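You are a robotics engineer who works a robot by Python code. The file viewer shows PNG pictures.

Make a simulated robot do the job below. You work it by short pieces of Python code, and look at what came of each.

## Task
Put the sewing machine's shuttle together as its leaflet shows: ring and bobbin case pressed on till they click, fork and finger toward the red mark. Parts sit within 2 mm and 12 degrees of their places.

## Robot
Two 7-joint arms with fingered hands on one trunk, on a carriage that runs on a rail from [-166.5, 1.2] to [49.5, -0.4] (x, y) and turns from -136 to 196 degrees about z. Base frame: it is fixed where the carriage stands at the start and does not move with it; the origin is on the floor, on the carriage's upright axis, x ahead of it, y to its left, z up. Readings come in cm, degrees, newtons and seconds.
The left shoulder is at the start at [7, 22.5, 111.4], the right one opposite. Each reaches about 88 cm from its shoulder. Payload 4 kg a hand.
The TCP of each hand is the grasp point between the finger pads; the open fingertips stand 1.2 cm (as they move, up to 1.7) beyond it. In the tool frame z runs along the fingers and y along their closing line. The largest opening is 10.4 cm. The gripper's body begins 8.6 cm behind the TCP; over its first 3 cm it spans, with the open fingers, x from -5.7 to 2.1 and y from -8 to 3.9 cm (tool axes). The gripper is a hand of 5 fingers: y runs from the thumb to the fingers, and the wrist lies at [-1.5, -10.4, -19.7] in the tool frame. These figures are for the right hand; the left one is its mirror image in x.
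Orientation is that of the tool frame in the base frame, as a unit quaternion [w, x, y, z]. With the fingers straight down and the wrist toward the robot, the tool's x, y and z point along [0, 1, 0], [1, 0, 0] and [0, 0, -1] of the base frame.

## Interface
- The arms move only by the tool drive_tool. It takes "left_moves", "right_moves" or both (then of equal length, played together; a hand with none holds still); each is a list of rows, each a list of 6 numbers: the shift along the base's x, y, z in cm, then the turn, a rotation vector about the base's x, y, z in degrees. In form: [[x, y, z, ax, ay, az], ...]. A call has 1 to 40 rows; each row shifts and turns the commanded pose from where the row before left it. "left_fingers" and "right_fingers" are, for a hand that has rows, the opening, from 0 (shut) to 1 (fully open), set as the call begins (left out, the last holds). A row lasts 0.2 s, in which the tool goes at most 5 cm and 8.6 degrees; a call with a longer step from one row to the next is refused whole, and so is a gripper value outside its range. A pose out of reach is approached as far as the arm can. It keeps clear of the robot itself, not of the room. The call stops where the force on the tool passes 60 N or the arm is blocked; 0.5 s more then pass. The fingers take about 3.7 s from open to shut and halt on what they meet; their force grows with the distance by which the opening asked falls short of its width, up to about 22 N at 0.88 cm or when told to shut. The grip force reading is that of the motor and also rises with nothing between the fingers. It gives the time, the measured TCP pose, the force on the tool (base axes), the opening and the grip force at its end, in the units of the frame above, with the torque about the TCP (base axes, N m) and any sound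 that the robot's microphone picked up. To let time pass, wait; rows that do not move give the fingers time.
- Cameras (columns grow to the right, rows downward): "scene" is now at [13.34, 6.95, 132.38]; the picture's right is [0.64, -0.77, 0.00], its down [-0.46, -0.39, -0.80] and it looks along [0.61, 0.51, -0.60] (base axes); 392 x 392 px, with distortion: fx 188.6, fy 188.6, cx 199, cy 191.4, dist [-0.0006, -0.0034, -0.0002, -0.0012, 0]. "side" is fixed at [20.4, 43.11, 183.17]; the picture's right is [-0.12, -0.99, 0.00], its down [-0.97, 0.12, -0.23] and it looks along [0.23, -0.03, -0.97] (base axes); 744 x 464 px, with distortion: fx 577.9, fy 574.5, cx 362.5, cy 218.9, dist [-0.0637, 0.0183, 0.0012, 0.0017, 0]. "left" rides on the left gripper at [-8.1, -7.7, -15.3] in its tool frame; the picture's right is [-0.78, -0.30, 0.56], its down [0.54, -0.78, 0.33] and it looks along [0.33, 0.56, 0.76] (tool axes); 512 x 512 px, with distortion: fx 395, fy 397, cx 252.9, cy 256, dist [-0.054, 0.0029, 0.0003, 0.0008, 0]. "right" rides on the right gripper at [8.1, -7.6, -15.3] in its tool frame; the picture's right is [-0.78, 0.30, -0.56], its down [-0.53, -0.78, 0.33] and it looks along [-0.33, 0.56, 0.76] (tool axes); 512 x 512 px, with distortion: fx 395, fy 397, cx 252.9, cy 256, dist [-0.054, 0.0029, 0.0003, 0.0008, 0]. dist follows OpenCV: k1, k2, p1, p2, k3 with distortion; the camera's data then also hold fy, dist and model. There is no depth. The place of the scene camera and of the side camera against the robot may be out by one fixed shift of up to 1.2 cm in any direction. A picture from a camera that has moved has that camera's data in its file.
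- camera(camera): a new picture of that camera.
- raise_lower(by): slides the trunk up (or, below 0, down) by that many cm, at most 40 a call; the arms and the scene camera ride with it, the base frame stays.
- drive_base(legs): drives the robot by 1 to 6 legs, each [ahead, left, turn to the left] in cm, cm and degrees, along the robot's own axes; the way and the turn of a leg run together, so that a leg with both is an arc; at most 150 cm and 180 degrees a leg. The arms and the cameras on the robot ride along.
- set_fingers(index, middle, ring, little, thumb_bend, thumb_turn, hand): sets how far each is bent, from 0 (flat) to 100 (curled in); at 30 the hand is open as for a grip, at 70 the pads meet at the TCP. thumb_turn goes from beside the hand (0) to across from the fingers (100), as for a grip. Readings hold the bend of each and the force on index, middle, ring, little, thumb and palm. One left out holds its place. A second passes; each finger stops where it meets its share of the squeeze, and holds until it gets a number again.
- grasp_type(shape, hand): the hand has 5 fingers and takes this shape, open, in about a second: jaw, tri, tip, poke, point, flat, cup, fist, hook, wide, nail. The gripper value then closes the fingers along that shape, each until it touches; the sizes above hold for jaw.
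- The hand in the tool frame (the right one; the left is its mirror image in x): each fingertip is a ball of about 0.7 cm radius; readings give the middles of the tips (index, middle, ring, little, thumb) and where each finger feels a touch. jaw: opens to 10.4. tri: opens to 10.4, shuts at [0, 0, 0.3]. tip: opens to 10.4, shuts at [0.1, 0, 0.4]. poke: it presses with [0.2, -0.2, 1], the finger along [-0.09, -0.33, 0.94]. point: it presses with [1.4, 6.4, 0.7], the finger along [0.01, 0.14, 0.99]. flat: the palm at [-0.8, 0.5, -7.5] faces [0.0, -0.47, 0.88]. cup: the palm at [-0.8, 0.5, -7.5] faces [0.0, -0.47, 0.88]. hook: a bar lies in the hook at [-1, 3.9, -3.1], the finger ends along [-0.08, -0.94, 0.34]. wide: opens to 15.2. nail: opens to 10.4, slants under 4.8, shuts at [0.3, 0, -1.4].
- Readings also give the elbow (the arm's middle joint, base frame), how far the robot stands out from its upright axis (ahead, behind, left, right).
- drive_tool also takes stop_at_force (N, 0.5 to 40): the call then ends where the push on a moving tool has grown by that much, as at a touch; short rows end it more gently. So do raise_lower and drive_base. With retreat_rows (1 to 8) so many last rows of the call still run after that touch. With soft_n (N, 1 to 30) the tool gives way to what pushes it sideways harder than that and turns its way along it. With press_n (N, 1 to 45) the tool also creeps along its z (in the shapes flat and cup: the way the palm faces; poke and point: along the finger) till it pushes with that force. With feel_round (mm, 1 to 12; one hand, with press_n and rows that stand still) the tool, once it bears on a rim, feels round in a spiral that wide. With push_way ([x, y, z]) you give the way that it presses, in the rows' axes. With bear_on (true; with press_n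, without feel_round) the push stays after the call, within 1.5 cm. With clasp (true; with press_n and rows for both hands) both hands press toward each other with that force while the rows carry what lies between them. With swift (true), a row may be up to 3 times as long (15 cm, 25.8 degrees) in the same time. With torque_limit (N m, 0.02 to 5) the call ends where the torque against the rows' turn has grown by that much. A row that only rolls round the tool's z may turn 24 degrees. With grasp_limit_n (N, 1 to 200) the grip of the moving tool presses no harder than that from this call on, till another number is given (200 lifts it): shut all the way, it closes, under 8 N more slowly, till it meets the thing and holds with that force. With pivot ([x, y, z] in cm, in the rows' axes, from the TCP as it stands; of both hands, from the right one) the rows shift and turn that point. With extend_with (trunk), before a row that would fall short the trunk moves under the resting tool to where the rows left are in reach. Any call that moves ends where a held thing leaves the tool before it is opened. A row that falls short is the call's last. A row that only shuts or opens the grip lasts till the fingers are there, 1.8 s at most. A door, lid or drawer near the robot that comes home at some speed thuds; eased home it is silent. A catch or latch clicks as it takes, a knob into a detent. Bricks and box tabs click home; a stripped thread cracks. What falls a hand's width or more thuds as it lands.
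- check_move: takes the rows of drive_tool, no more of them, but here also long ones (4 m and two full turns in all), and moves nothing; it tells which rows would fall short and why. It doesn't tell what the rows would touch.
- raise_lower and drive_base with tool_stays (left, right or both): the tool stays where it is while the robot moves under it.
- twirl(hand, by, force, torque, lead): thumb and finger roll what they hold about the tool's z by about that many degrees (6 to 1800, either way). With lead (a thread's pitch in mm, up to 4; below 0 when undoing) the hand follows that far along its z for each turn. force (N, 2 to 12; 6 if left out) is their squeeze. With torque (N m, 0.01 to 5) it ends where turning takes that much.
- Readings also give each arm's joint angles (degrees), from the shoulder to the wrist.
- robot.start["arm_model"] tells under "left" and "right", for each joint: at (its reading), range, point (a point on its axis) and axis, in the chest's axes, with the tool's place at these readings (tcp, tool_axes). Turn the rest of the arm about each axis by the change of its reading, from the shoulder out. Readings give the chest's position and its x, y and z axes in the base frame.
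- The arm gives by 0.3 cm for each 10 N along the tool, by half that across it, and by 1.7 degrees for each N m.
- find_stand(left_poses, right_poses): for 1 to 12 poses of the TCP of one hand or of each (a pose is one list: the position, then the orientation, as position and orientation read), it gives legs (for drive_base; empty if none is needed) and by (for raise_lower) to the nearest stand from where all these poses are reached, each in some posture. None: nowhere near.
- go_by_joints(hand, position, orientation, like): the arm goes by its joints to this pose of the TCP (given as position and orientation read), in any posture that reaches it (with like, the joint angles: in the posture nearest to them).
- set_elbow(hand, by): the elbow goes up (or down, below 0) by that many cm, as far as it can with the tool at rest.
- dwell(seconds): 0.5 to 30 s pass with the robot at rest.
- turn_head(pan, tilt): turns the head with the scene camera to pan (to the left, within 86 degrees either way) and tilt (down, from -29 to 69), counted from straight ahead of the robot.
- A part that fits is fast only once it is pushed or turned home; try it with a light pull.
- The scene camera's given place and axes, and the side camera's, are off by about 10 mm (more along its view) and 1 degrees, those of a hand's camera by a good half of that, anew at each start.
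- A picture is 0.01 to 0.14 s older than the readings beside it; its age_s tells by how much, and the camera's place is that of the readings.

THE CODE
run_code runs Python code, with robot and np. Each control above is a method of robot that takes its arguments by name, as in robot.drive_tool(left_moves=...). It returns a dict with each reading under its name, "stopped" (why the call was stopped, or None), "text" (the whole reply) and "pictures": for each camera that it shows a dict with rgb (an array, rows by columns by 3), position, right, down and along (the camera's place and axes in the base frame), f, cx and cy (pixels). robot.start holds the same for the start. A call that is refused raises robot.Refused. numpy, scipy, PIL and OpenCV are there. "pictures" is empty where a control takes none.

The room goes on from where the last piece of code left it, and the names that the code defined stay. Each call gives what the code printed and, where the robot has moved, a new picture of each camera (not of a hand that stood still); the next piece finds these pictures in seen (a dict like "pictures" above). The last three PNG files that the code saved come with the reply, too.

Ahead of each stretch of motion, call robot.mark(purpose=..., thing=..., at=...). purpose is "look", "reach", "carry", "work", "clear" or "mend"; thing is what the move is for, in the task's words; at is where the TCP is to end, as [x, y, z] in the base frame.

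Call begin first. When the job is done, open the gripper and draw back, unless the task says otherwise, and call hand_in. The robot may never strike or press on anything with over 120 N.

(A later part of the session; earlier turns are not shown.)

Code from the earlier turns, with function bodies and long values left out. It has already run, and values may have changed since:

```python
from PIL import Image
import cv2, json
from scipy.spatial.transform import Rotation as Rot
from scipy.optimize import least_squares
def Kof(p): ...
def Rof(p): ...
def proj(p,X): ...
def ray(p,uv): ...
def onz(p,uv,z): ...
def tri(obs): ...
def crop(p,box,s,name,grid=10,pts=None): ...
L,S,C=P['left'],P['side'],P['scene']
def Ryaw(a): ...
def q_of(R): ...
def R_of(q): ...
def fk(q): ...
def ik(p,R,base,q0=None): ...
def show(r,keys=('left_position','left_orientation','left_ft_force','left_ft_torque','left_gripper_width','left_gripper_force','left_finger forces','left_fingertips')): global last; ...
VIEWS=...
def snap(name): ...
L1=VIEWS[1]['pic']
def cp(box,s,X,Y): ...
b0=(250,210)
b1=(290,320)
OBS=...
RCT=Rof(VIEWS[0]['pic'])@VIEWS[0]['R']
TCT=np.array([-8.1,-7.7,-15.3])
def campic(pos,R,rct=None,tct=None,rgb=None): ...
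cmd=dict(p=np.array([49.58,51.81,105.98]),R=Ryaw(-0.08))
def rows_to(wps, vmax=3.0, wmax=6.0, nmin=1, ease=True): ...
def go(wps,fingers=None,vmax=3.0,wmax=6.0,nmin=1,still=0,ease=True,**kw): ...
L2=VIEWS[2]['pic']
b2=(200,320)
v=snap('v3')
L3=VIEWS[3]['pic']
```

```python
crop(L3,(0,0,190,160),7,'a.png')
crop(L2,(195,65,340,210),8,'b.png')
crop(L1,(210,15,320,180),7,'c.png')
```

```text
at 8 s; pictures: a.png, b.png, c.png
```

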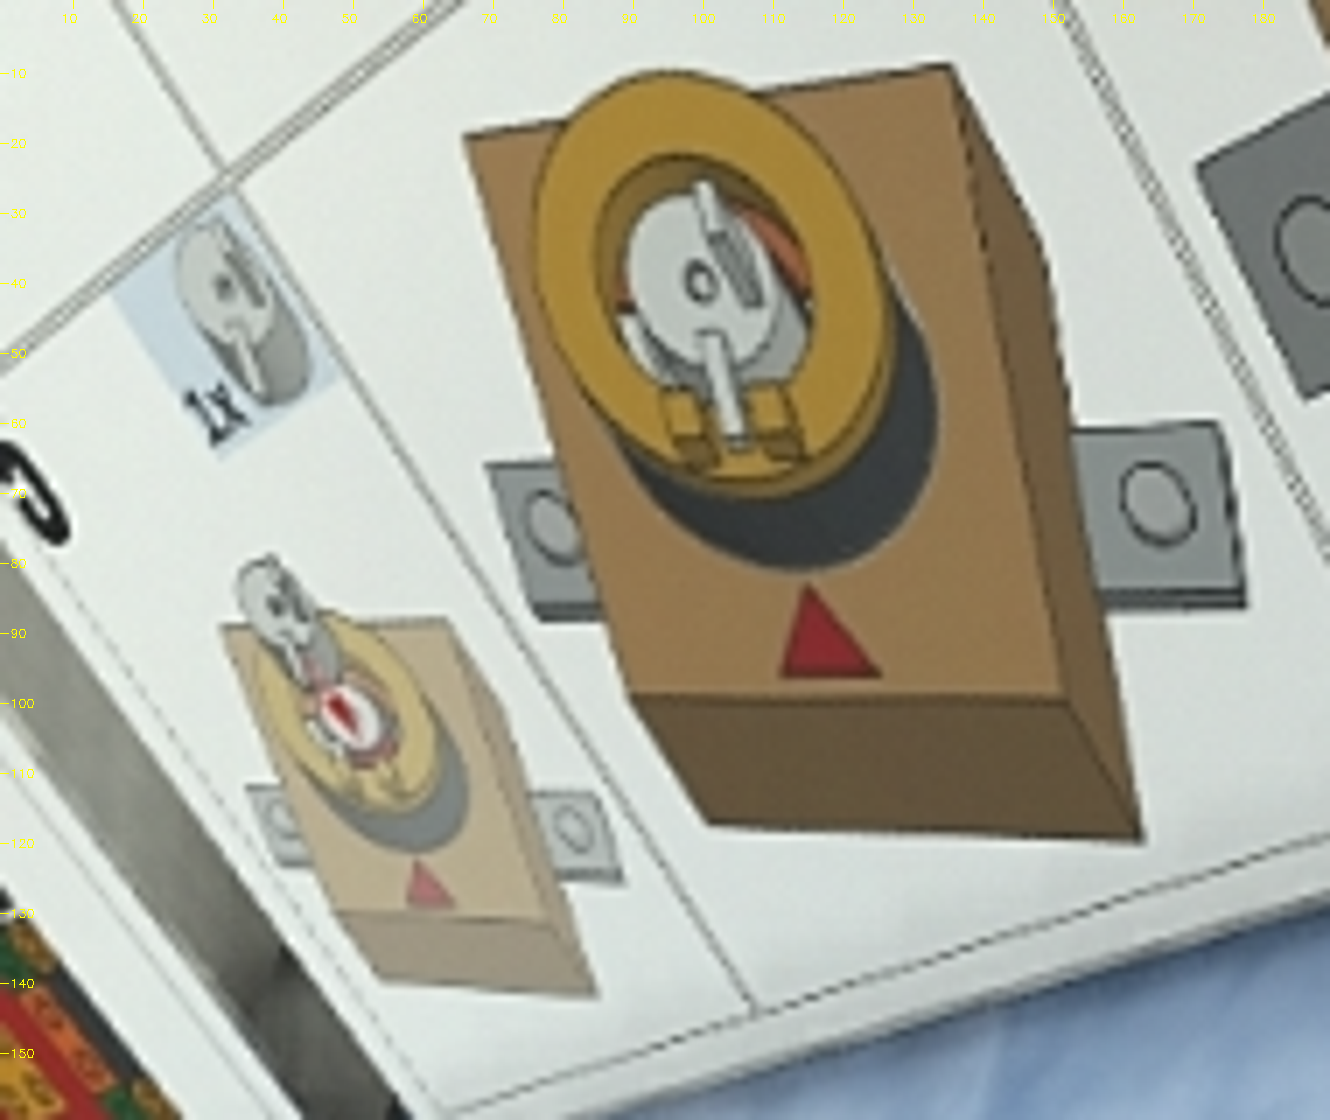

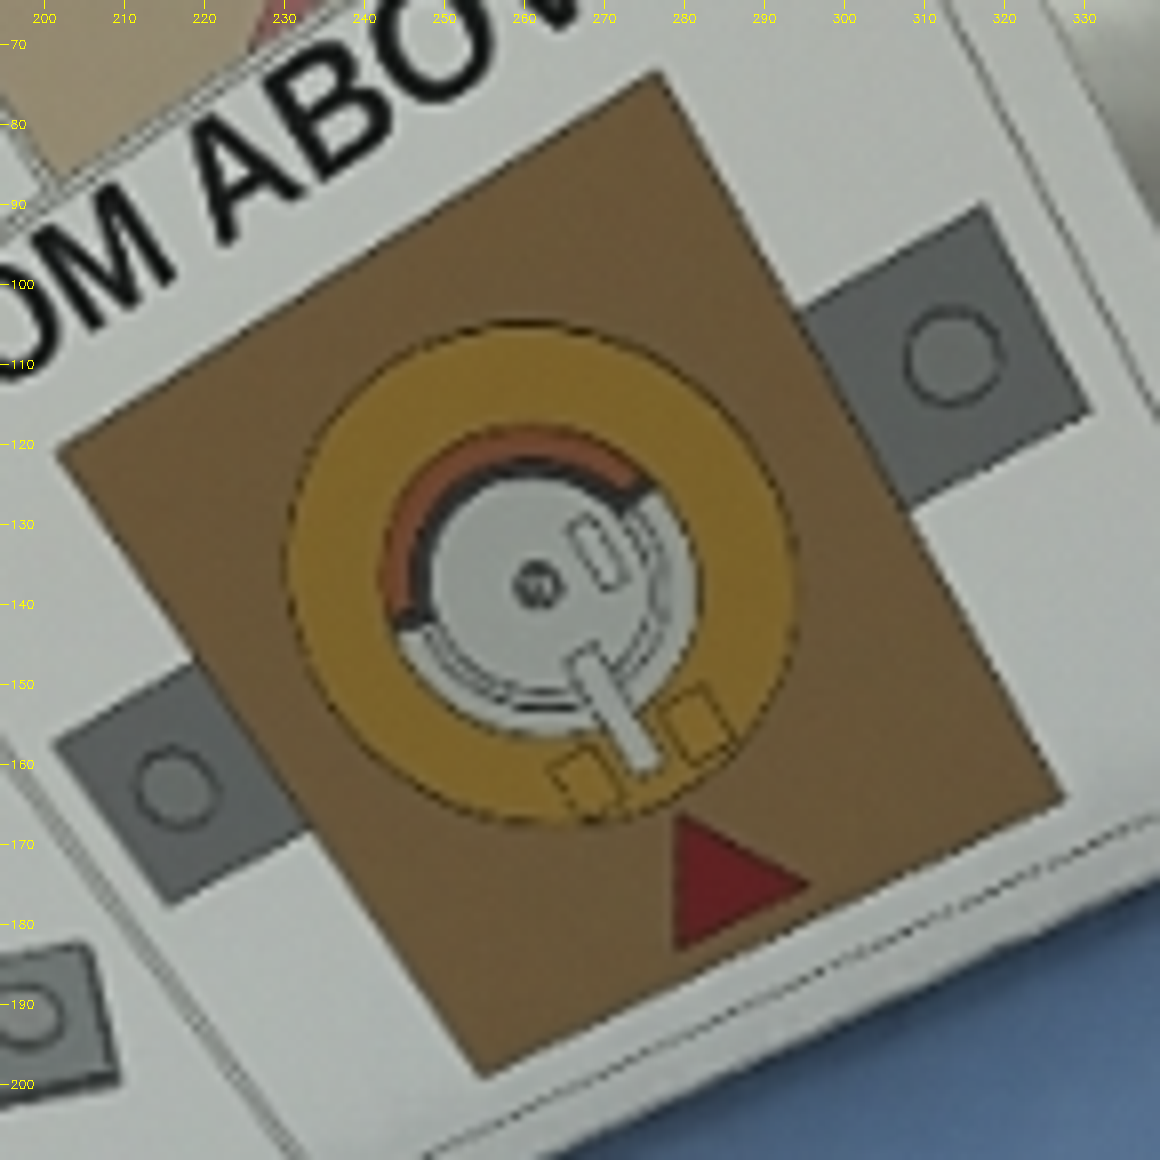

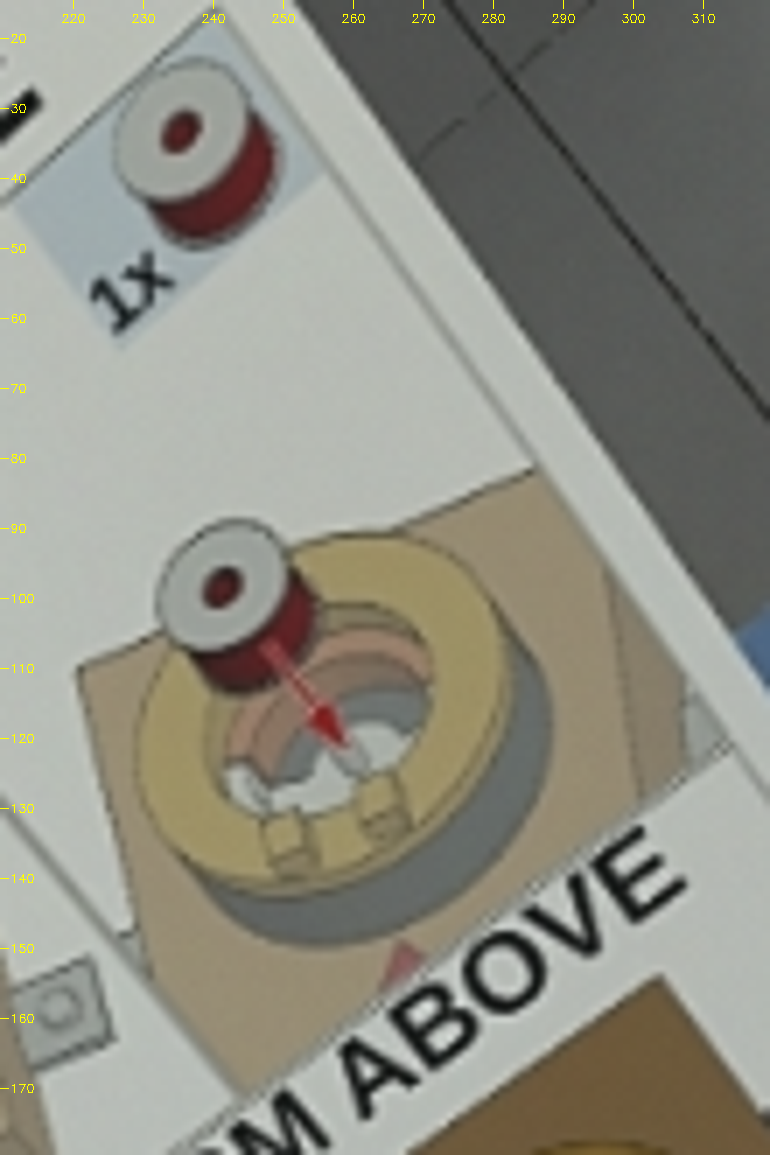

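```python
from scipy.ndimage import map_coordinates, gaussian_filter
b3=(190,270);b3b=(60,390)
for k,uv in {'hA':cp(b3,8,701,652),'hB':cp(b3,8,1100,404),'pin':cp(b3,8,817,574),'pinb':cp(b3,8,934,610),'NR':cp(b3b,8,862,588),'NL':cp(b3b,8,255,348),'T1':cp(b3b,8,469,391),'T2':cp(b3b,8,606,445)}.items(): OBS[k][3]=uv
A_=tri([(L,cp((200,80),10,640,62)),(L2,cp((195,65),8,660,68))])[0]
B_=tri([(L,cp((200,80),10,576,974)),(L2,cp((195,65),8,484,1082))])[0]
C_=tri([(L,cp((200,80),10,1050,632)),(L2,cp((195,65),8,1067,799))])[0]
print(A_,B_,C_)
lu=(C_-B_)/np.linalg.norm(C_-B_); ln=np.cross(C_-B_,A_-C_);ln/=np.linalg.norm(ln); lv=np.cross(lu,ln)
LO=B_-lu*28-lv*24; LS=0.08
def lpt(i,j): return LO+np.multiply.outer(np.asarray(i)*LS,lu)+np.multiply.outer(np.asarray(j)*LS,lv)
def sample(rgb,uv,order=1):
    return np.stack([map_coordinates(rgb[...,c].astype(np.float32),[uv[...,1],uv[...,0]],order=order,mode='constant') for c in range(3)],-1)
def fproj(p,X):
    Xc=(np.asarray(X,float)-p['position'])@np.array([p['right'],p['down'],p['along']]).T
    x=Xc[...,0]/Xc[...,2];y=Xc[...,1]/Xc[...,2];k1,k2,p1,p2,k3=p['dist'];r2=x*x+y*y;g=1+k1*r2+k2*r2*r2
    return np.stack([p['f']*(x*g+2*p1*x*y+p2*(r2+2*x*x))+p['cx'],p['fy']*(y*g+p1*(r2+2*y*y)+2*p2*x*y)+p['cy']],-1)
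HM=np.zeros((512,512),np.uint8);cv2.fillPoly(HM,[np.array([(0,236),(60,186),(90,175),(135,177),(200,200),(240,228),(240,262),(215,340),(240,400),(200,470),(85,430),(50,512),(0,512)])],1)
def leafrect(p):
    I,J=np.meshgrid(np.arange(540),np.arange(340));uv=fproj(p,lpt(I,J))
    im=sample(p['rgb'],uv,3); ok=map_coordinates(1.-HM,[uv[...,1],uv[...,0]],order=0,mode='constant')>0.5
    return im,ok
LR=[leafrect(v['pic']) for v in VIEWS]
Image.fromarray(np.vstack([np.hstack([(LR[i][0]*LR[i][1][...,None]).clip(0,255).astype(np.uint8) for i in ij]) for ij in ((0,1),(2,3))])).save('a.png')
REF,REFok=LR[2]; REFg=REF.mean(2).astype(np.float32)
cs=cv2.goodFeaturesToTrack(REFg,80,0.03,14,mask=cv2.erode(REFok.astype(np.uint8),np.ones((29,29))),blockSize=7).reshape(-1,2).astype(int)
cs=[c for c in cs if 25<c[0]<500 and 25<c[1]<314]
def leafmatch(i,p=None):
    p=VIEWS[i]['pic'] if p is None else p
    im,ok=leafrect(p);g=im.mean(2).astype(np.float32);n=0;h=12;s=11
    for k,(x,y) in enumerate(cs):
        if not ok[y-h-3:y+h+4,x-h-3:x+h+4].all(): continue
        m=cv2.matchTemplate(g[y-h-s:y+h+s+1,x-h-s:x+h+s+1],REFg[y-h:y+h+1,x-h:x+h+1],cv2.TM_CCOEFF_NORMED)
        b,a=np.unravel_index(m.argmax(),m.shape)
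        if m.max()<0.9 or a in(0,2*s) or b in(0,2*s): continue
        w=m[b-1:b+2,a-1:a+2];gr=np.array([w[1,2]-w[1,0],w[2,1]-w[0,1]])/2
        H=np.array([[w[1,2]-2*w[1,1]+w[1,0],(w[2,2]+w[0,0]-w[0,2]-w[2,0])/4],[0,w[2,1]-2*w[1,1]+w[0,1]]]);H[1,0]=H[0,1]
        d=-np.linalg.solve(H,gr)
        if abs(d).max()>1: continue
        OBS.setdefault('lf%d'%k,{})[i]=tuple(fproj(p,lpt(x+a-s+d[0],y+b-s+d[1])));n+=1
    return n
print([leafmatch(i) for i in range(4)])
```

```text
[74.9  48.12 86.99] [70.19 57.05 78.46] [69.75 48.24 78.59]
[61, 41, 72, 6]
at 8 s; pictures: a.png
```

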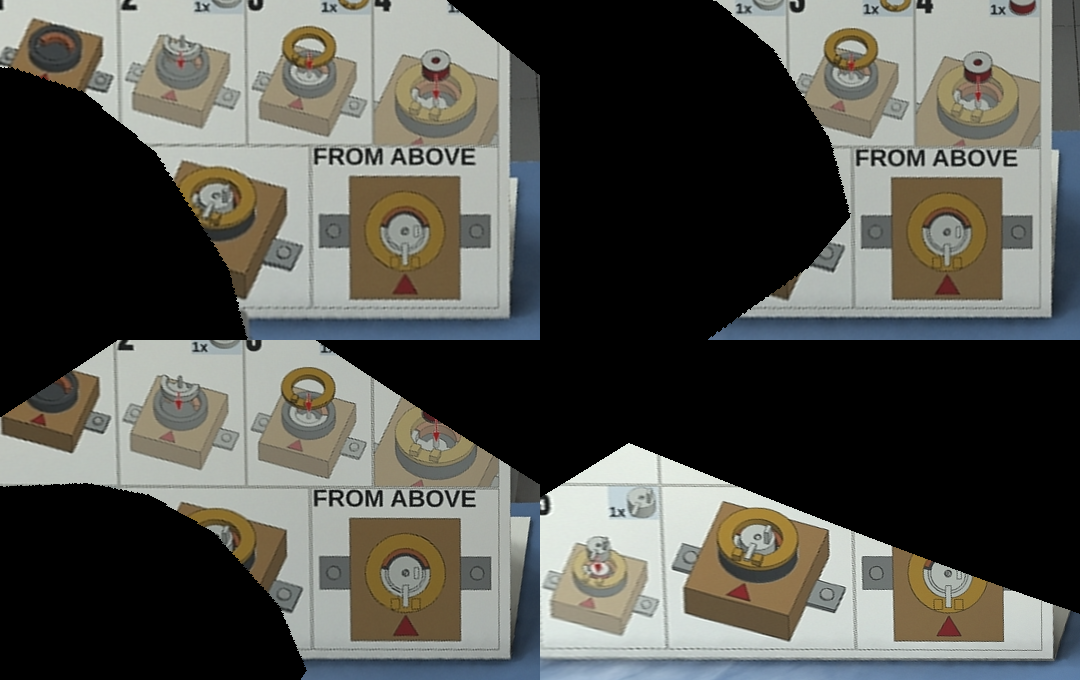

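```python
def rv(v): return Rot.from_rotvec(np.radians(v)).as_matrix()
def meanpose(v):
    Rc=Rof(v['pic']).T@RCT
    R=Rot.from_matrix([v['R'],Rc]).mean().as_matrix()
    ps=[v['pos'],v['pic']['position']-Rc@TCT]
    if 'cmd' in v: ps.append(v['cmd']['p'])
    v['p0']=np.mean(ps,0);v['R0']=R
for v in VIEWS: meanpose(v)
par={'he':np.zeros(6),'race':np.array([48,59.2,80.5,2.85,2.2]),'blk':np.array([0,79.3,4.95,4.0,3.95]),'hook':np.array([50.9,48.42,77.65,2.12,1.47,0.8,77.0]),'tipr':np.array([0.72,0.82]),'ring':np.array([60.5,66.3,77.3,2.9,1.75])}
pri={'he':(np.zeros(6),np.array([.5,.5,.5,.5,.5,.5]))}
def addview(i):
    meanpose(VIEWS[i])
    par['v%d'%i]=np.zeros(6);pri['v%d'%i]=(np.zeros(6),np.array([.12]*3+[.05]*3))
    par['t%d'%i]=np.zeros(6);pri['t%d'%i]=(np.zeros(6),np.full(6,.05))
for i in range(4): addview(i)
def tool(q,i):
    v=VIEWS[i];d=q['v%d'%i];return v['p0']+d[3:],rv(d[:3])@v['R0']
def cam(q,i):
    p,R=tool(q,i);return campic(p,R,rv(q['he'][:3])@RCT,TCT+q['he'][3:],VIEWS[i]['pic']['rgb'])
def circ(c,r,t): t=np.radians(t);return np.array(c)+r*np.stack([np.cos(t),np.sin(t),0*t],-1)
def blkpts(q,t):
    a,z,n,f,w=q['blk'];Cn=np.array([[f,-w],[f,w],[-n,w],[-n,-w],[f,-w]]);k=np.floor(t).astype(int)%4;fr=(t-np.floor(t))[:,None]
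    xy=Cn[k]*(1-fr)+Cn[k+1]*fr;return np.c_[xy,0*t]@rv([0,0,a]).T+[q['race'][0],q['race'][1],z]
def tipsil(j):
    def f(q,i,t,c):
        p,R=tool(q,i);ce=p+R@(VIEWS[i]['tips'][[0,4][j]]+q['t%d'%i][3*j:3*j+3]);r=q['tipr'][j]
        d=ce-c['position'];D=np.linalg.norm(d);d/=D;e1=np.cross(c['down'],d);e1/=np.linalg.norm(e1);e2=np.cross(d,e1);t=np.radians(t)
        return ce+r/np.sqrt(1-r*r/D/D)*(np.outer(np.cos(t),e1)+np.outer(np.sin(t),e2))
    return f
CUR={'raceO':lambda q,i,t,c:circ(q['race'][:3],q['race'][3],t),'raceI':lambda q,i,t,c:circ(q['race'][:3],q['race'][4],t),
'hookO':lambda q,i,t,c:circ(q['hook'][:3],q['hook'][3],t),'hookI':lambda q,i,t,c:circ(q['hook'][:3],q['hook'][4],t),
'hub':lambda q,i,t,c:circ([*q['hook'][:2],q['hook'][6]],q['hook'][5],t),
'ringO':lambda q,i,t,c:circ(q['ring'][:3],q['ring'][3],t),'ringI':lambda q,i,t,c:circ(q['ring'][:3],q['ring'][4],t),
'blk':lambda q,i,t,c:blkpts(q,t),'idx':tipsil(0),'thb':tipsil(1)}
ar=lambda a,b,s=6:np.arange(a,b+.01,s).astype(float)
seg=lambda k,a=.1,b=.9,n=12:k+np.linspace(a,b,n)
SPEC=[]
for i in (0,1):
    SPEC+=[(i,'raceO',ar(0,354)),(i,'raceI',ar(80,200)),(i,'blk',np.r_[seg(0),seg(1,.1,.25,4),seg(1,.7,.9,4),seg(2),seg(3)]),(i,'ringO',ar(-140,140,8)),(i,'ringI',ar(-130,130,10))]
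SPEC+=[(2,'raceO',ar(130,300)),(2,'raceI',ar(110,190)),(2,'blk',np.r_[seg(1,.75,.95,4),seg(2),seg(3)]),(3,'blk',seg(2,.25,.9))]
for i in (0,1,2): SPEC+=[(i,'hookO',ar(125,300))]
SPEC+=[(3,'hookO',ar(165,305,4)),(3,'hookI',ar(150,260,5)),(2,'hookI',ar(125,200)),(3,'hub',ar(-30,40,10)),(2,'hub',ar(-20,100,10))]
SPEC+=[(1,'idx',ar(-50,110,10)),(2,'idx',ar(-20,110,10)),(3,'idx',ar(-20,110,10)),(1,'thb',ar(-45,25,10)),(2,'thb',ar(-100,0,8)),(3,'thb',ar(-100,10,8))]
def findedges(q,i,name,t,w=2.5):
    c=cam(q,i);dt=1e-3
    uv=fproj(c,CUR[name](q,i,t,c));tg=fproj(c,CUR[name](q,i,t+dt,c))-uv;tg/=np.linalg.norm(tg,axis=1,keepdims=True);n=np.c_[-tg[:,1],tg[:,0]]
    s=np.arange(-w-1,w+1.01,0.1);pr=sample(c['rgb'],uv[:,None]+s[None,:,None]*n[:,None],3)
    pr=(pr+sample(c['rgb'],(uv+.7*tg)[:,None]+s[None,:,None]*n[:,None],3)+sample(c['rgb'],(uv-.7*tg)[:,None]+s[None,:,None]*n[:,None],3))/3
    g=np.linalg.norm(pr[:,14:]-pr[:,:-14],axis=2);ss=s[7:-7];k=g.argmax(1)
    ok=(g.max(1)>14)&(k>0)&(k<len(ss)-1)
    return (i,name,t[ok],(uv+ss[k][:,None]*n)[ok],n[ok])
def nrm(uv): return cv2.undistortPoints(np.array(uv,float).reshape(-1,1,2),Kof(L),np.array(L['dist'],float)).reshape(-1,2)
def solve(free,E,usepts=True,verbose=True):
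    keys=[k for k,o in OBS.items() if len(o)>1] if usepts else []
    ob=[(a,i,uv) for a,k in enumerate(keys) for i,uv in OBS[k].items()]
    if ob:
        oa=np.array([o[0] for o in ob]);oi=np.array([o[1] for o in ob]);ouv=np.array([o[2] for o in ob]);on=np.c_[nrm(ouv),np.ones(len(ob))];on/=np.linalg.norm(on,axis=1,keepdims=True)
        osg=np.array([0.25 if keys[a].startswith('lf') else 0.5 for a in oa])
    x0=np.concatenate([par[k] for k in free]);sz=np.cumsum([0]+[len(par[k]) for k in free])
    used=sorted(set([e[0] for e in E]+[o[1] for o in ob]));out={}
    def unp(x):
        q=dict(par);q.update({k:x[sz[a]:sz[a+1]] for a,k in enumerate(free)});return q
    def res(x):
        q=unp(x);cs_={i:cam(q,i) for i in used};rs=[]
        for i,name,t,uv,n in E: rs.append(((fproj(cs_[i],CUR[name](q,i,t,cs_[i]))-uv)*n).sum(1)/0.4)
        out['e']=list(rs)
        if ob:
            D=np.zeros((len(ob),3));O=D.copy()
            for i in used: m=oi==i;c=cs_[i];D[m]=on[m]@np.array([c['right'],c['down'],c['along']]);O[m]=c['position']
            M=np.eye(3)-D[:,:,None]*D[:,None,:];w=np.ones(len(ob))
            for it in range(2):
                A=np.zeros((len(keys),3,3));b=np.zeros((len(keys),3));np.add.at(A,oa,M*w[:,None,None]);np.add.at(b,oa,np.einsum('nij,nj->ni',M,O)*w[:,None])
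                X=np.linalg.solve(A,b[...,None])[...,0];w=1/((X[oa]-O)**2).sum(1)
            e=np.zeros((len(ob),2))
            for i in used: m=oi==i;e[m]=fproj(cs_[i],X[oa[m]])-ouv[m]
            out['X']=dict(zip(keys,X));out['pe']=e;rs.append((e/osg[:,None]).ravel())
        r=np.concatenate(rs);r=np.sign(r)*np.sqrt(4*np.log1p(r*r/4))
        return np.concatenate([r]+[(q[k]-pri[k][0])/pri[k][1] for k in free if k in pri])
    s=least_squares(res,x0,diff_step=None,max_nfev=25);res(s.x);par.update(unp(s.x))
    sd=np.sqrt(np.diag(np.linalg.pinv(s.jac.T@s.jac)));out['sd']={k:sd[sz[a]:sz[a+1]] for a,k in enumerate(free)}
    if verbose:
        for k in free: print(k,par[k].round(3).tolist(),'+-',out['sd'][k])
        print([(e[0],e[1],len(r),round(float(np.sqrt(np.mean(r*r))*.4),2)) for e,r in zip(E,out['e']) if len(r)])
        if ob: print('pt rms',np.sqrt((out['pe']**2).mean()))
    return out
o=solve(['he']+['v%d'%i for i in range(4)],[])
print({k:x for k,x in o['X'].items() if not k.startswith('lf')})
print('race',tri([(cam(par,0),cp(b0,8,318,741)),(cam(par,1),cp(b1,7,356,743))]))
print('ring',tri([(cam(par,0),cp((165,230),10,697,328)),(cam(par,1),cp((235,320),14,433,450))]))
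```

```text
he [0.121, -0.09, -0.587, 0.175, 0.195, -0.0] +- [0.25 0.25 0.28 0.24 0.26 0.5 ]
v0 [0.029, 0.016, -0.025, 0.004, -0.017, -0.01] +- [0.08 0.09 0.07 0.04 0.05 0.05]
v1 [0.025, -0.023, -0.02, -0.006, 0.037, 0.017] +- [0.08 0.09 0.07 0.04 0.04 0.04]
v2 [-0.02, 0.006, -0.027, 0.013, -0.035, -0.007] +- [0.08 0.08 0.07 0.04 0.04 0.03]
v3 [-0.029, 0.005, 0.048, -0.011, 0.015, 0.0] +- [0.11 0.11 0.09 0.05 0.05 0.04]
[]
pt rms 0.1854806725231738
{'FR': array([52.17, 55.71, 78.96]), 'FL': array([52.19, 63.67, 78.86]), 'NR': array([43.21, 55.84, 78.97]), 'NL': array([43.31, 63.62, 79.02]), 'T0': array([45.12, 59.62, 79.14]), 'T1': array([43.63, 60.59, 79.07]), 'T2': array([43.6 , 58.8 , 79.07]), 'tabRF': array([49.35, 53.46, 76.53]), 'tabRN': array([46.95, 53.46, 76.65]), 'tabLF': array([49.52, 65.91, 76.35]), 'hA': array([50.57, 50.99, 76.14]), 'pin': array([51.02, 48.78, 78.2 ]), 'hB': array([52.44, 47.21, 77.26]), 'hAi': array([50.51, 50.16, 77.24]), 'pinb': array([51.02, 48.78, 76.43]), 'NRb': array([43.24, 55.7 , 76.47]), 'drR': array([48.6 , 58.25, 79.98])}
race (array([48.11, 59.59, 80.43]), [array([-0.1,  0. ]), array([ 0.1, -0. ])])
ring (array([60.69, 66.75, 76.66]), [array([-0.,  0.]), array([ 0., -0.])])
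at 8 s; pictures: none, as the robot has not moved
```

```python
del OBS['hA'][3]
o=solve(['he']+['v%d'%i for i in range(4)],[],verbose=False)
par['race']=np.array([48.11,59.59,80.35,2.85,2.2]);par['blk']=np.array([-.3,78.98,4.9,4.05,3.95]);par['hook']=np.array([51.02,48.78,77.25,2.12,1.47,.8,76.45]);par['ring']=np.array([60.69,66.75,76.66,2.9,1.75])
def overlay(i,box,s,names,fn=None,q=None):
    q=par if q is None else q;c=cam(q,i);pts=[]
    for n in names:
        t=np.linspace(0,3.99,120) if n=='blk' else ar(0,357,3)
        if isinstance(n,tuple): n,t=n
        pts+=list(fproj(c,CUR[n](q,i,t,c)))
    return crop(c,box,s,fn,pts=pts)
ALL=['he','race','blk','hook','ring','tipr']+['v%d'%i for i in range(4)]+['t1','t2','t3']
pri['tipr']=(np.array([.72,.82]),np.array([.05,.05]))
for it,w in enumerate((2.5,1.5)):
    E=[findedges(par,*s,w=(w+2 if s[1] in('idx','thb') and it==0 else w)) for s in SPEC]
    o=solve(ALL,E,verbose=it==1)
print({k:x for k,x in o['X'].items() if not k.startswith('lf')})
overlay(3,(190,270,360,410),8,['hookO','hookI','hub','idx','thb'],'a.png')
overlay(1,(235,315,470,500),6,['hookO','hookI','hub','thb','raceO','raceI','blk','ringO','ringI'],'b.png');
```

```text
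he [0.246, 0.035, -0.535, -0.047, 0.284, 0.111] +- [0.16 0.13 0.2  0.07 0.07 0.1 ]
race [48.296, 59.594, 80.265, 2.904, 2.221] +- [0.07 0.08 0.11 0.01 0.01]
blk [-0.443, 78.852, 4.988, 3.971, 3.935] +- [0.23 0.11 0.01 0.02 0.01]
hook [51.146, 48.724, 76.99, 2.111, 1.455, 0.777, 76.296] +- [0.06 0.08 0.12 0.01 0.01 0.01 0.13]
ring [60.767, 66.684, 76.627, 2.918, 1.777] +- [0.1  0.1  0.14 0.01 0.01]
tipr [0.688, 0.888] +- [0.01 0.03]
v0 [0.005, -0.011, -0.057, -0.007, -0.017, -0.015] +- [0.07 0.07 0.07 0.04 0.05 0.04]
v1 [0.013, -0.037, -0.034, 0.017, 0.055, 0.023] +- [0.07 0.08 0.06 0.04 0.04 0.04]
v2 [-0.014, -0.001, -0.027, 0.028, -0.022, -0.025] +- [0.07 0.07 0.06 0.03 0.03 0.03]
v3 [-0.017, 0.067, 0.105, -0.038, -0.016, 0.017] +- [0.1  0.09 0.07 0.04 0.04 0.04]
t1 [0.011, 0.008, -0.013, 0.019, 0.039, -0.015] +- [0.03 0.04 0.04 0.03 0.04 0.05]
t2 [-0.008, -0.018, 0.012, 0.057, -0.021, -0.02] +- [0.03 0.03 0.04 0.03 0.05 0.05]
t3 [0.021, 0.017, -0.016, -0.084, -0.035, 0.051] +- [0.03 0.03 0.04 0.03 0.05 0.05]
[(0, 'raceO', 57, 0.49), (0, 'raceI', 21, 0.22), (0, 'blk', 44, 0.31), (0, 'ringO', 36, 0.31), (0, 'ringI', 27, 0.09), (1, 'raceO', 60, 0.24), (1, 'raceI', 21, 0.5), (1, 'blk', 43, 0.36), (1, 'ringO', 36, 0.09), (1, 'ringI', 27, 0.11), (2, 'raceO', 29, 0.21), (2, 'raceI', 14, 0.2), (2, 'blk', 28, 0.52), (3, 'blk', 12, 0.23), (0, 'hookO', 30, 0.1), (1, 'hookO', 30, 0.07), (2, 'hookO', 30, 0.11), (3, 'hookO', 36, 0.11), (3, 'hookI', 23, 0.15), (2, 'hookI', 13, 0.12), (3, 'hub', 8, 0.09), (2, 'hub', 13, 0.09), (1, 'idx', 17, 0.48), (2, 'idx', 14, 0.09), (3, 'idx', 14, 0.16), (1, 'thb', 8, 0.9), (2, 'thb', 3, 0.76), (3, 'thb', 3, 0.38)]
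pt rms 0.11841534659879463
{'FR': array([52.28, 55.63, 78.78]), 'FL': array([52.27, 63.61, 78.7 ]), 'NR': array([43.28, 55.72, 78.87]), 'NL': array([43.36, 63.5 , 78.94]), 'T0': array([45.2 , 59.53, 78.97]), 'T1': array([43.69, 60.47, 78.98]), 'T2': array([43.67, 58.68, 78.97]), 'tabRF': array([49.46, 53.38, 76.33]), 'tabRN': array([47.05, 53.37, 76.46]), 'tabLF': array([49.59, 65.84, 76.2 ]), 'hA': array([50.41, 50.73, 76.99]), 'pin': array([51.14, 48.69, 78.04]), 'hB': array([52.57, 47.11, 77.08]), 'hAi': array([50.63, 50.07, 77.04]), 'pinb': array([51.14, 48.69, 76.26]), 'NRb': array([43.32, 55.61, 76.28]), 'drR': array([48.69, 58.17, 79.81])}
at 8 s; pictures: a.png, b.png
```

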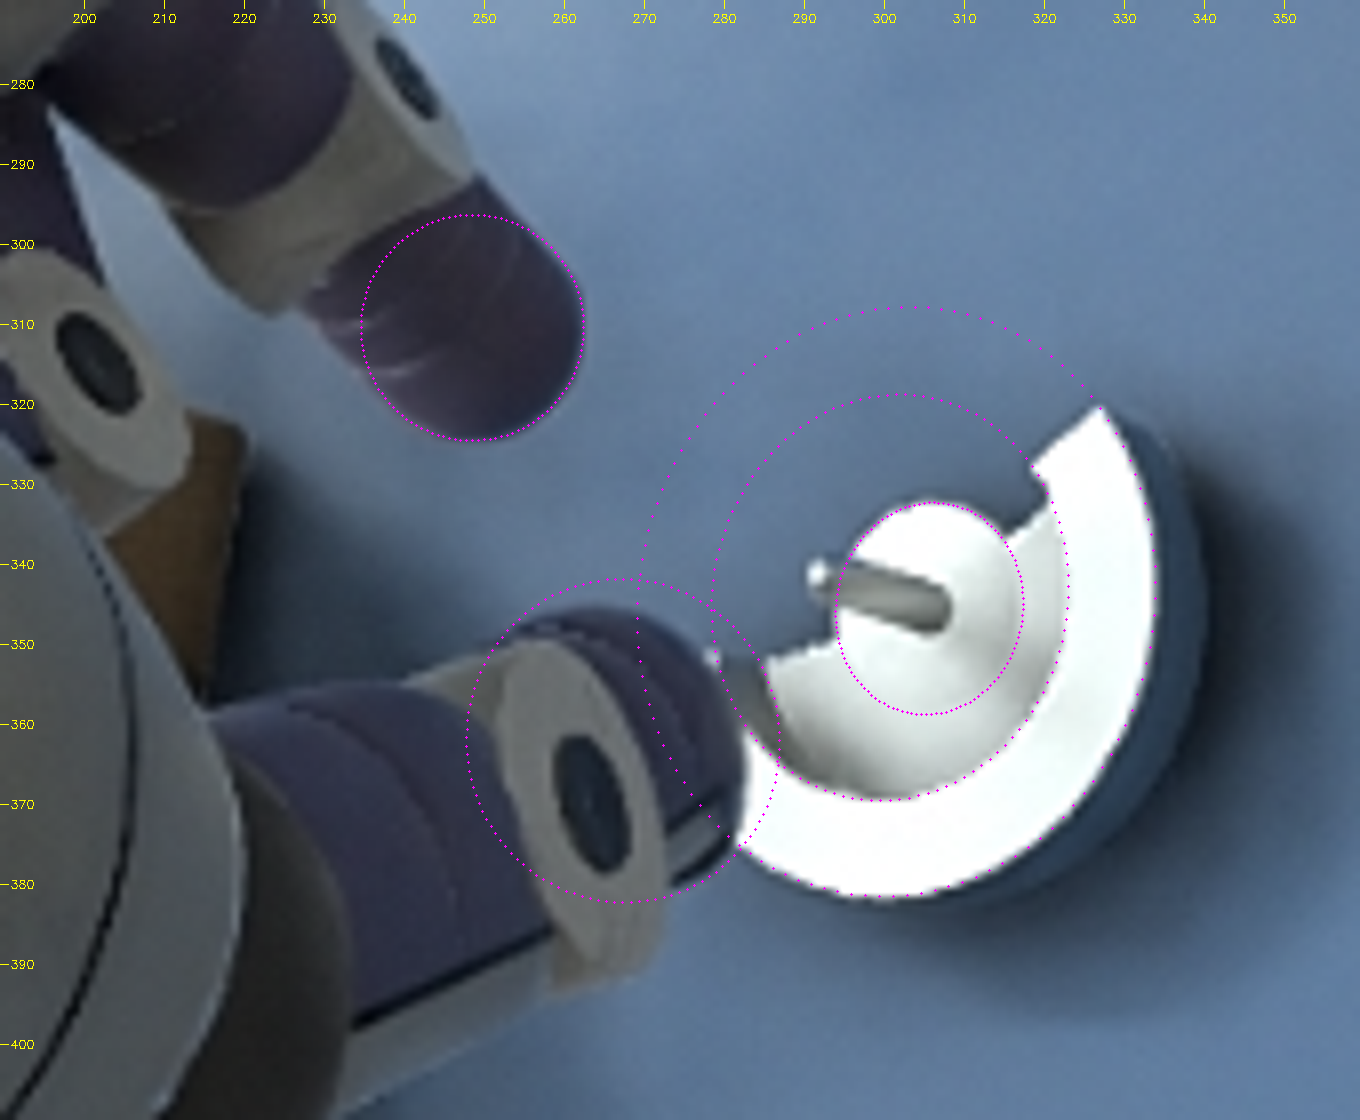

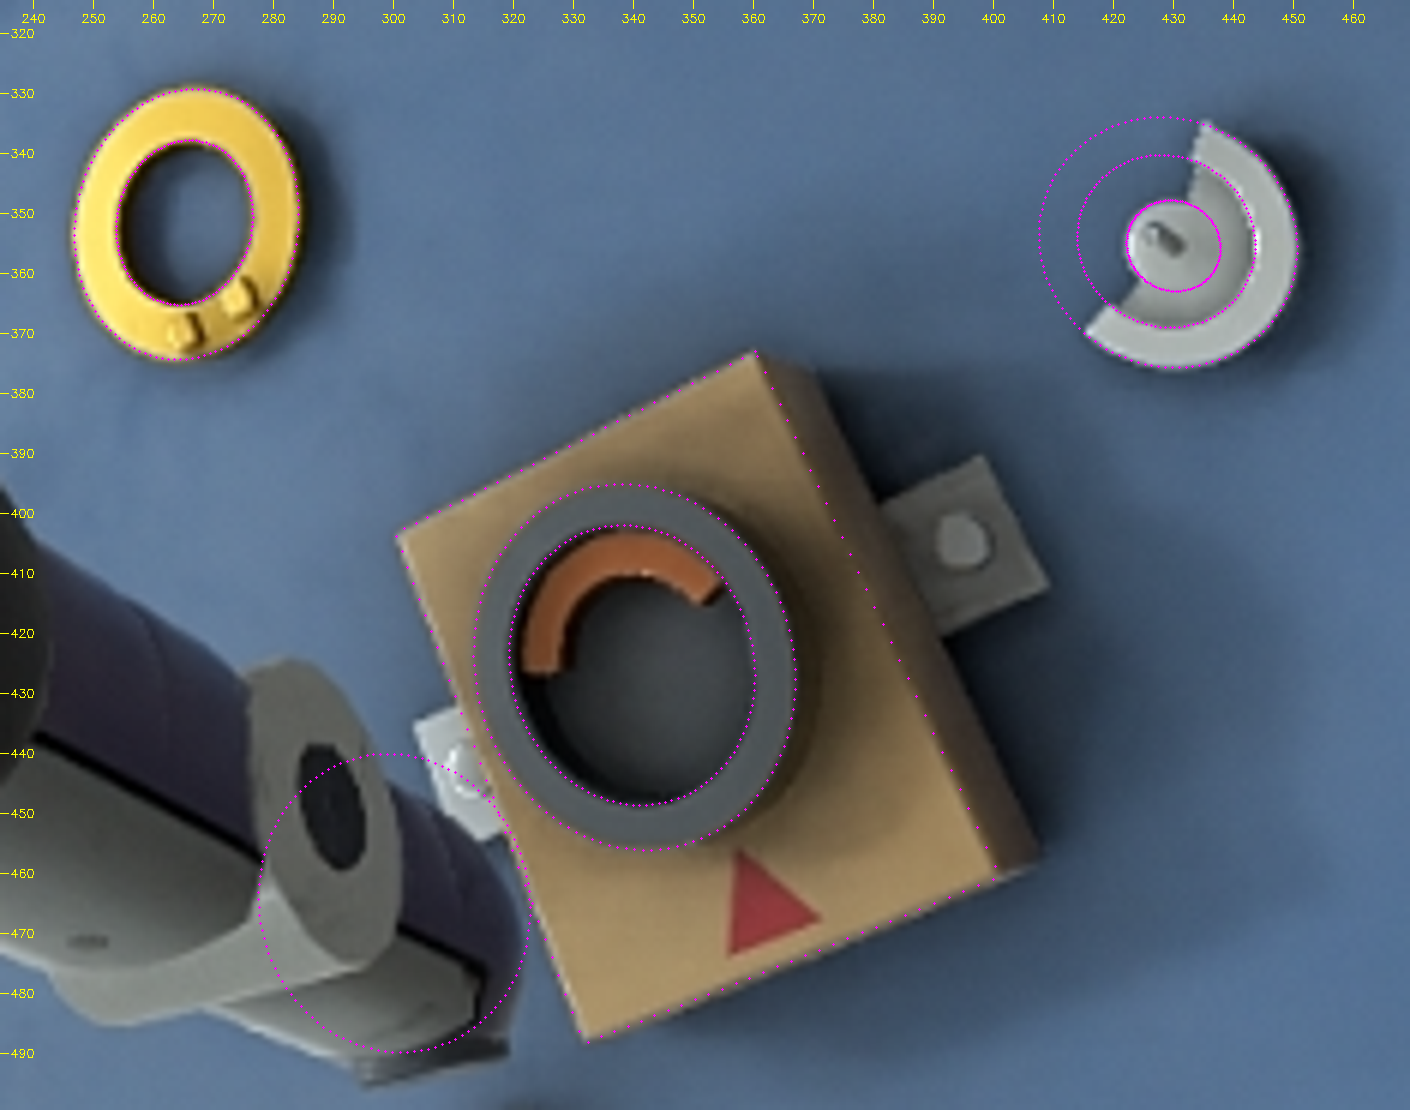

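```python
par['tipr']=np.array([.69,.74])
for k in('t1','t2','t3'): par[k]=np.zeros(6)
SPEC=[s for s in SPEC if s[1]!='thb']+[(1,'thb',ar(-15,35,8)),(2,'thb',ar(-90,0,8)),(3,'thb',ar(-90,10,8))]
pri['tipr']=(np.array([.70,.76]),np.array([.05,.05]))
for it,w in enumerate((1.5,1.5,1.5)):
    E=[findedges(par,*s,w=(3 if s[1]=='thb' and it==0 else w)) for s in SPEC]
    o=solve(ALL,E,verbose=it==2)
print({k:x for k,x in o['X'].items() if not k.startswith('lf')})
overlay(3,(190,270,360,410),8,['hookO','hookI','hub','idx','thb'],'a.png')
overlay(1,(255,410,340,505),10,['thb'],'b.png');
crop(L3,(280,325,320,360),28,'c.png',grid=5);
```

```text
he [0.327, 0.07, -0.537, 0.0, 0.435, 0.308] +- [0.16 0.13 0.19 0.06 0.07 0.1 ]
race [48.378, 59.684, 80.105, 2.903, 2.22] +- [0.06 0.08 0.11 0.01 0.01]
blk [-0.387, 78.697, 4.985, 3.962, 3.933] +- [0.23 0.11 0.01 0.02 0.01]
hook [51.23, 48.826, 76.83, 2.108, 1.454, 0.776, 76.136] +- [0.05 0.08 0.12 0.01 0.01 0.01 0.12]
ring [60.823, 66.78, 76.469, 2.915, 1.776] +- [0.1  0.1  0.14 0.01 0.01]
tipr [0.688, 0.828] +- [0.01 0.02]
v0 [0.007, -0.007, -0.055, -0.007, -0.019, -0.017] +- [0.07 0.07 0.07 0.04 0.04 0.04]
v1 [0.012, -0.013, -0.029, 0.01, 0.067, 0.019] +- [0.07 0.08 0.06 0.04 0.04 0.04]
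v2 [-0.007, -0.001, -0.028, 0.02, -0.019, -0.026] +- [0.07 0.07 0.06 0.03 0.03 0.03]
v3 [-0.01, 0.049, 0.093, -0.023, -0.029, 0.024] +- [0.1  0.09 0.07 0.04 0.04 0.04]
t1 [-0.001, -0.01, 0.003, -0.01, 0.025, 0.002] +- [0.03 0.04 0.04 0.03 0.04 0.05]
t2 [-0.036, 0.011, 0.012, 0.008, -0.072, 0.02] +- [0.03 0.03 0.04 0.03 0.03 0.04]
t3 [-0.006, 0.048, -0.016, 0.058, -0.021, -0.025] +- [0.03 0.03 0.04 0.03 0.03 0.04]
[(0, 'raceO', 58, 0.52), (0, 'raceI', 21, 0.22), (0, 'blk', 44, 0.32), (0, 'ringO', 36, 0.3), (0, 'ringI', 27, 0.1), (1, 'raceO', 60, 0.24), (1, 'raceI', 21, 0.49), (1, 'blk', 43, 0.35), (1, 'ringO', 36, 0.11), (1, 'ringI', 27, 0.11), (2, 'raceO', 29, 0.2), (2, 'raceI', 14, 0.21), (2, 'blk', 28, 0.52), (3, 'blk', 12, 0.23), (0, 'hookO', 30, 0.1), (1, 'hookO', 30, 0.06), (2, 'hookO', 30, 0.1), (3, 'hookO', 36, 0.11), (3, 'hookI', 23, 0.14), (2, 'hookI', 13, 0.11), (3, 'hub', 8, 0.08), (2, 'hub', 13, 0.09), (1, 'idx', 17, 0.26), (2, 'idx', 14, 0.08), (3, 'idx', 14, 0.13), (1, 'thb', 6, 0.7), (2, 'thb', 12, 0.19), (3, 'thb', 13, 0.36)]
pt rms 0.11829294400377766
{'FR': array([52.36, 55.73, 78.62]), 'FL': array([52.35, 63.7 , 78.54]), 'NR': array([43.37, 55.8 , 78.71]), 'NL': array([43.45, 63.58, 78.79]), 'T0': array([45.28, 59.62, 78.82]), 'T1': array([43.78, 60.56, 78.82]), 'T2': array([43.76, 58.77, 78.82]), 'tabRF': array([49.54, 53.48, 76.17]), 'tabRN': array([47.14, 53.47, 76.3 ]), 'tabLF': array([49.65, 65.93, 76.06]), 'hA': array([50.49, 50.83, 76.82]), 'pin': array([51.22, 48.79, 77.87]), 'hB': array([52.65, 47.22, 76.91]), 'hAi': array([50.72, 50.17, 76.88]), 'pinb': array([51.22, 48.79, 76.1 ]), 'NRb': array([43.41, 55.7 , 76.13]), 'drR': array([48.78, 58.26, 79.65])}
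at 8 s; pictures: a.png, b.png, c.png
```

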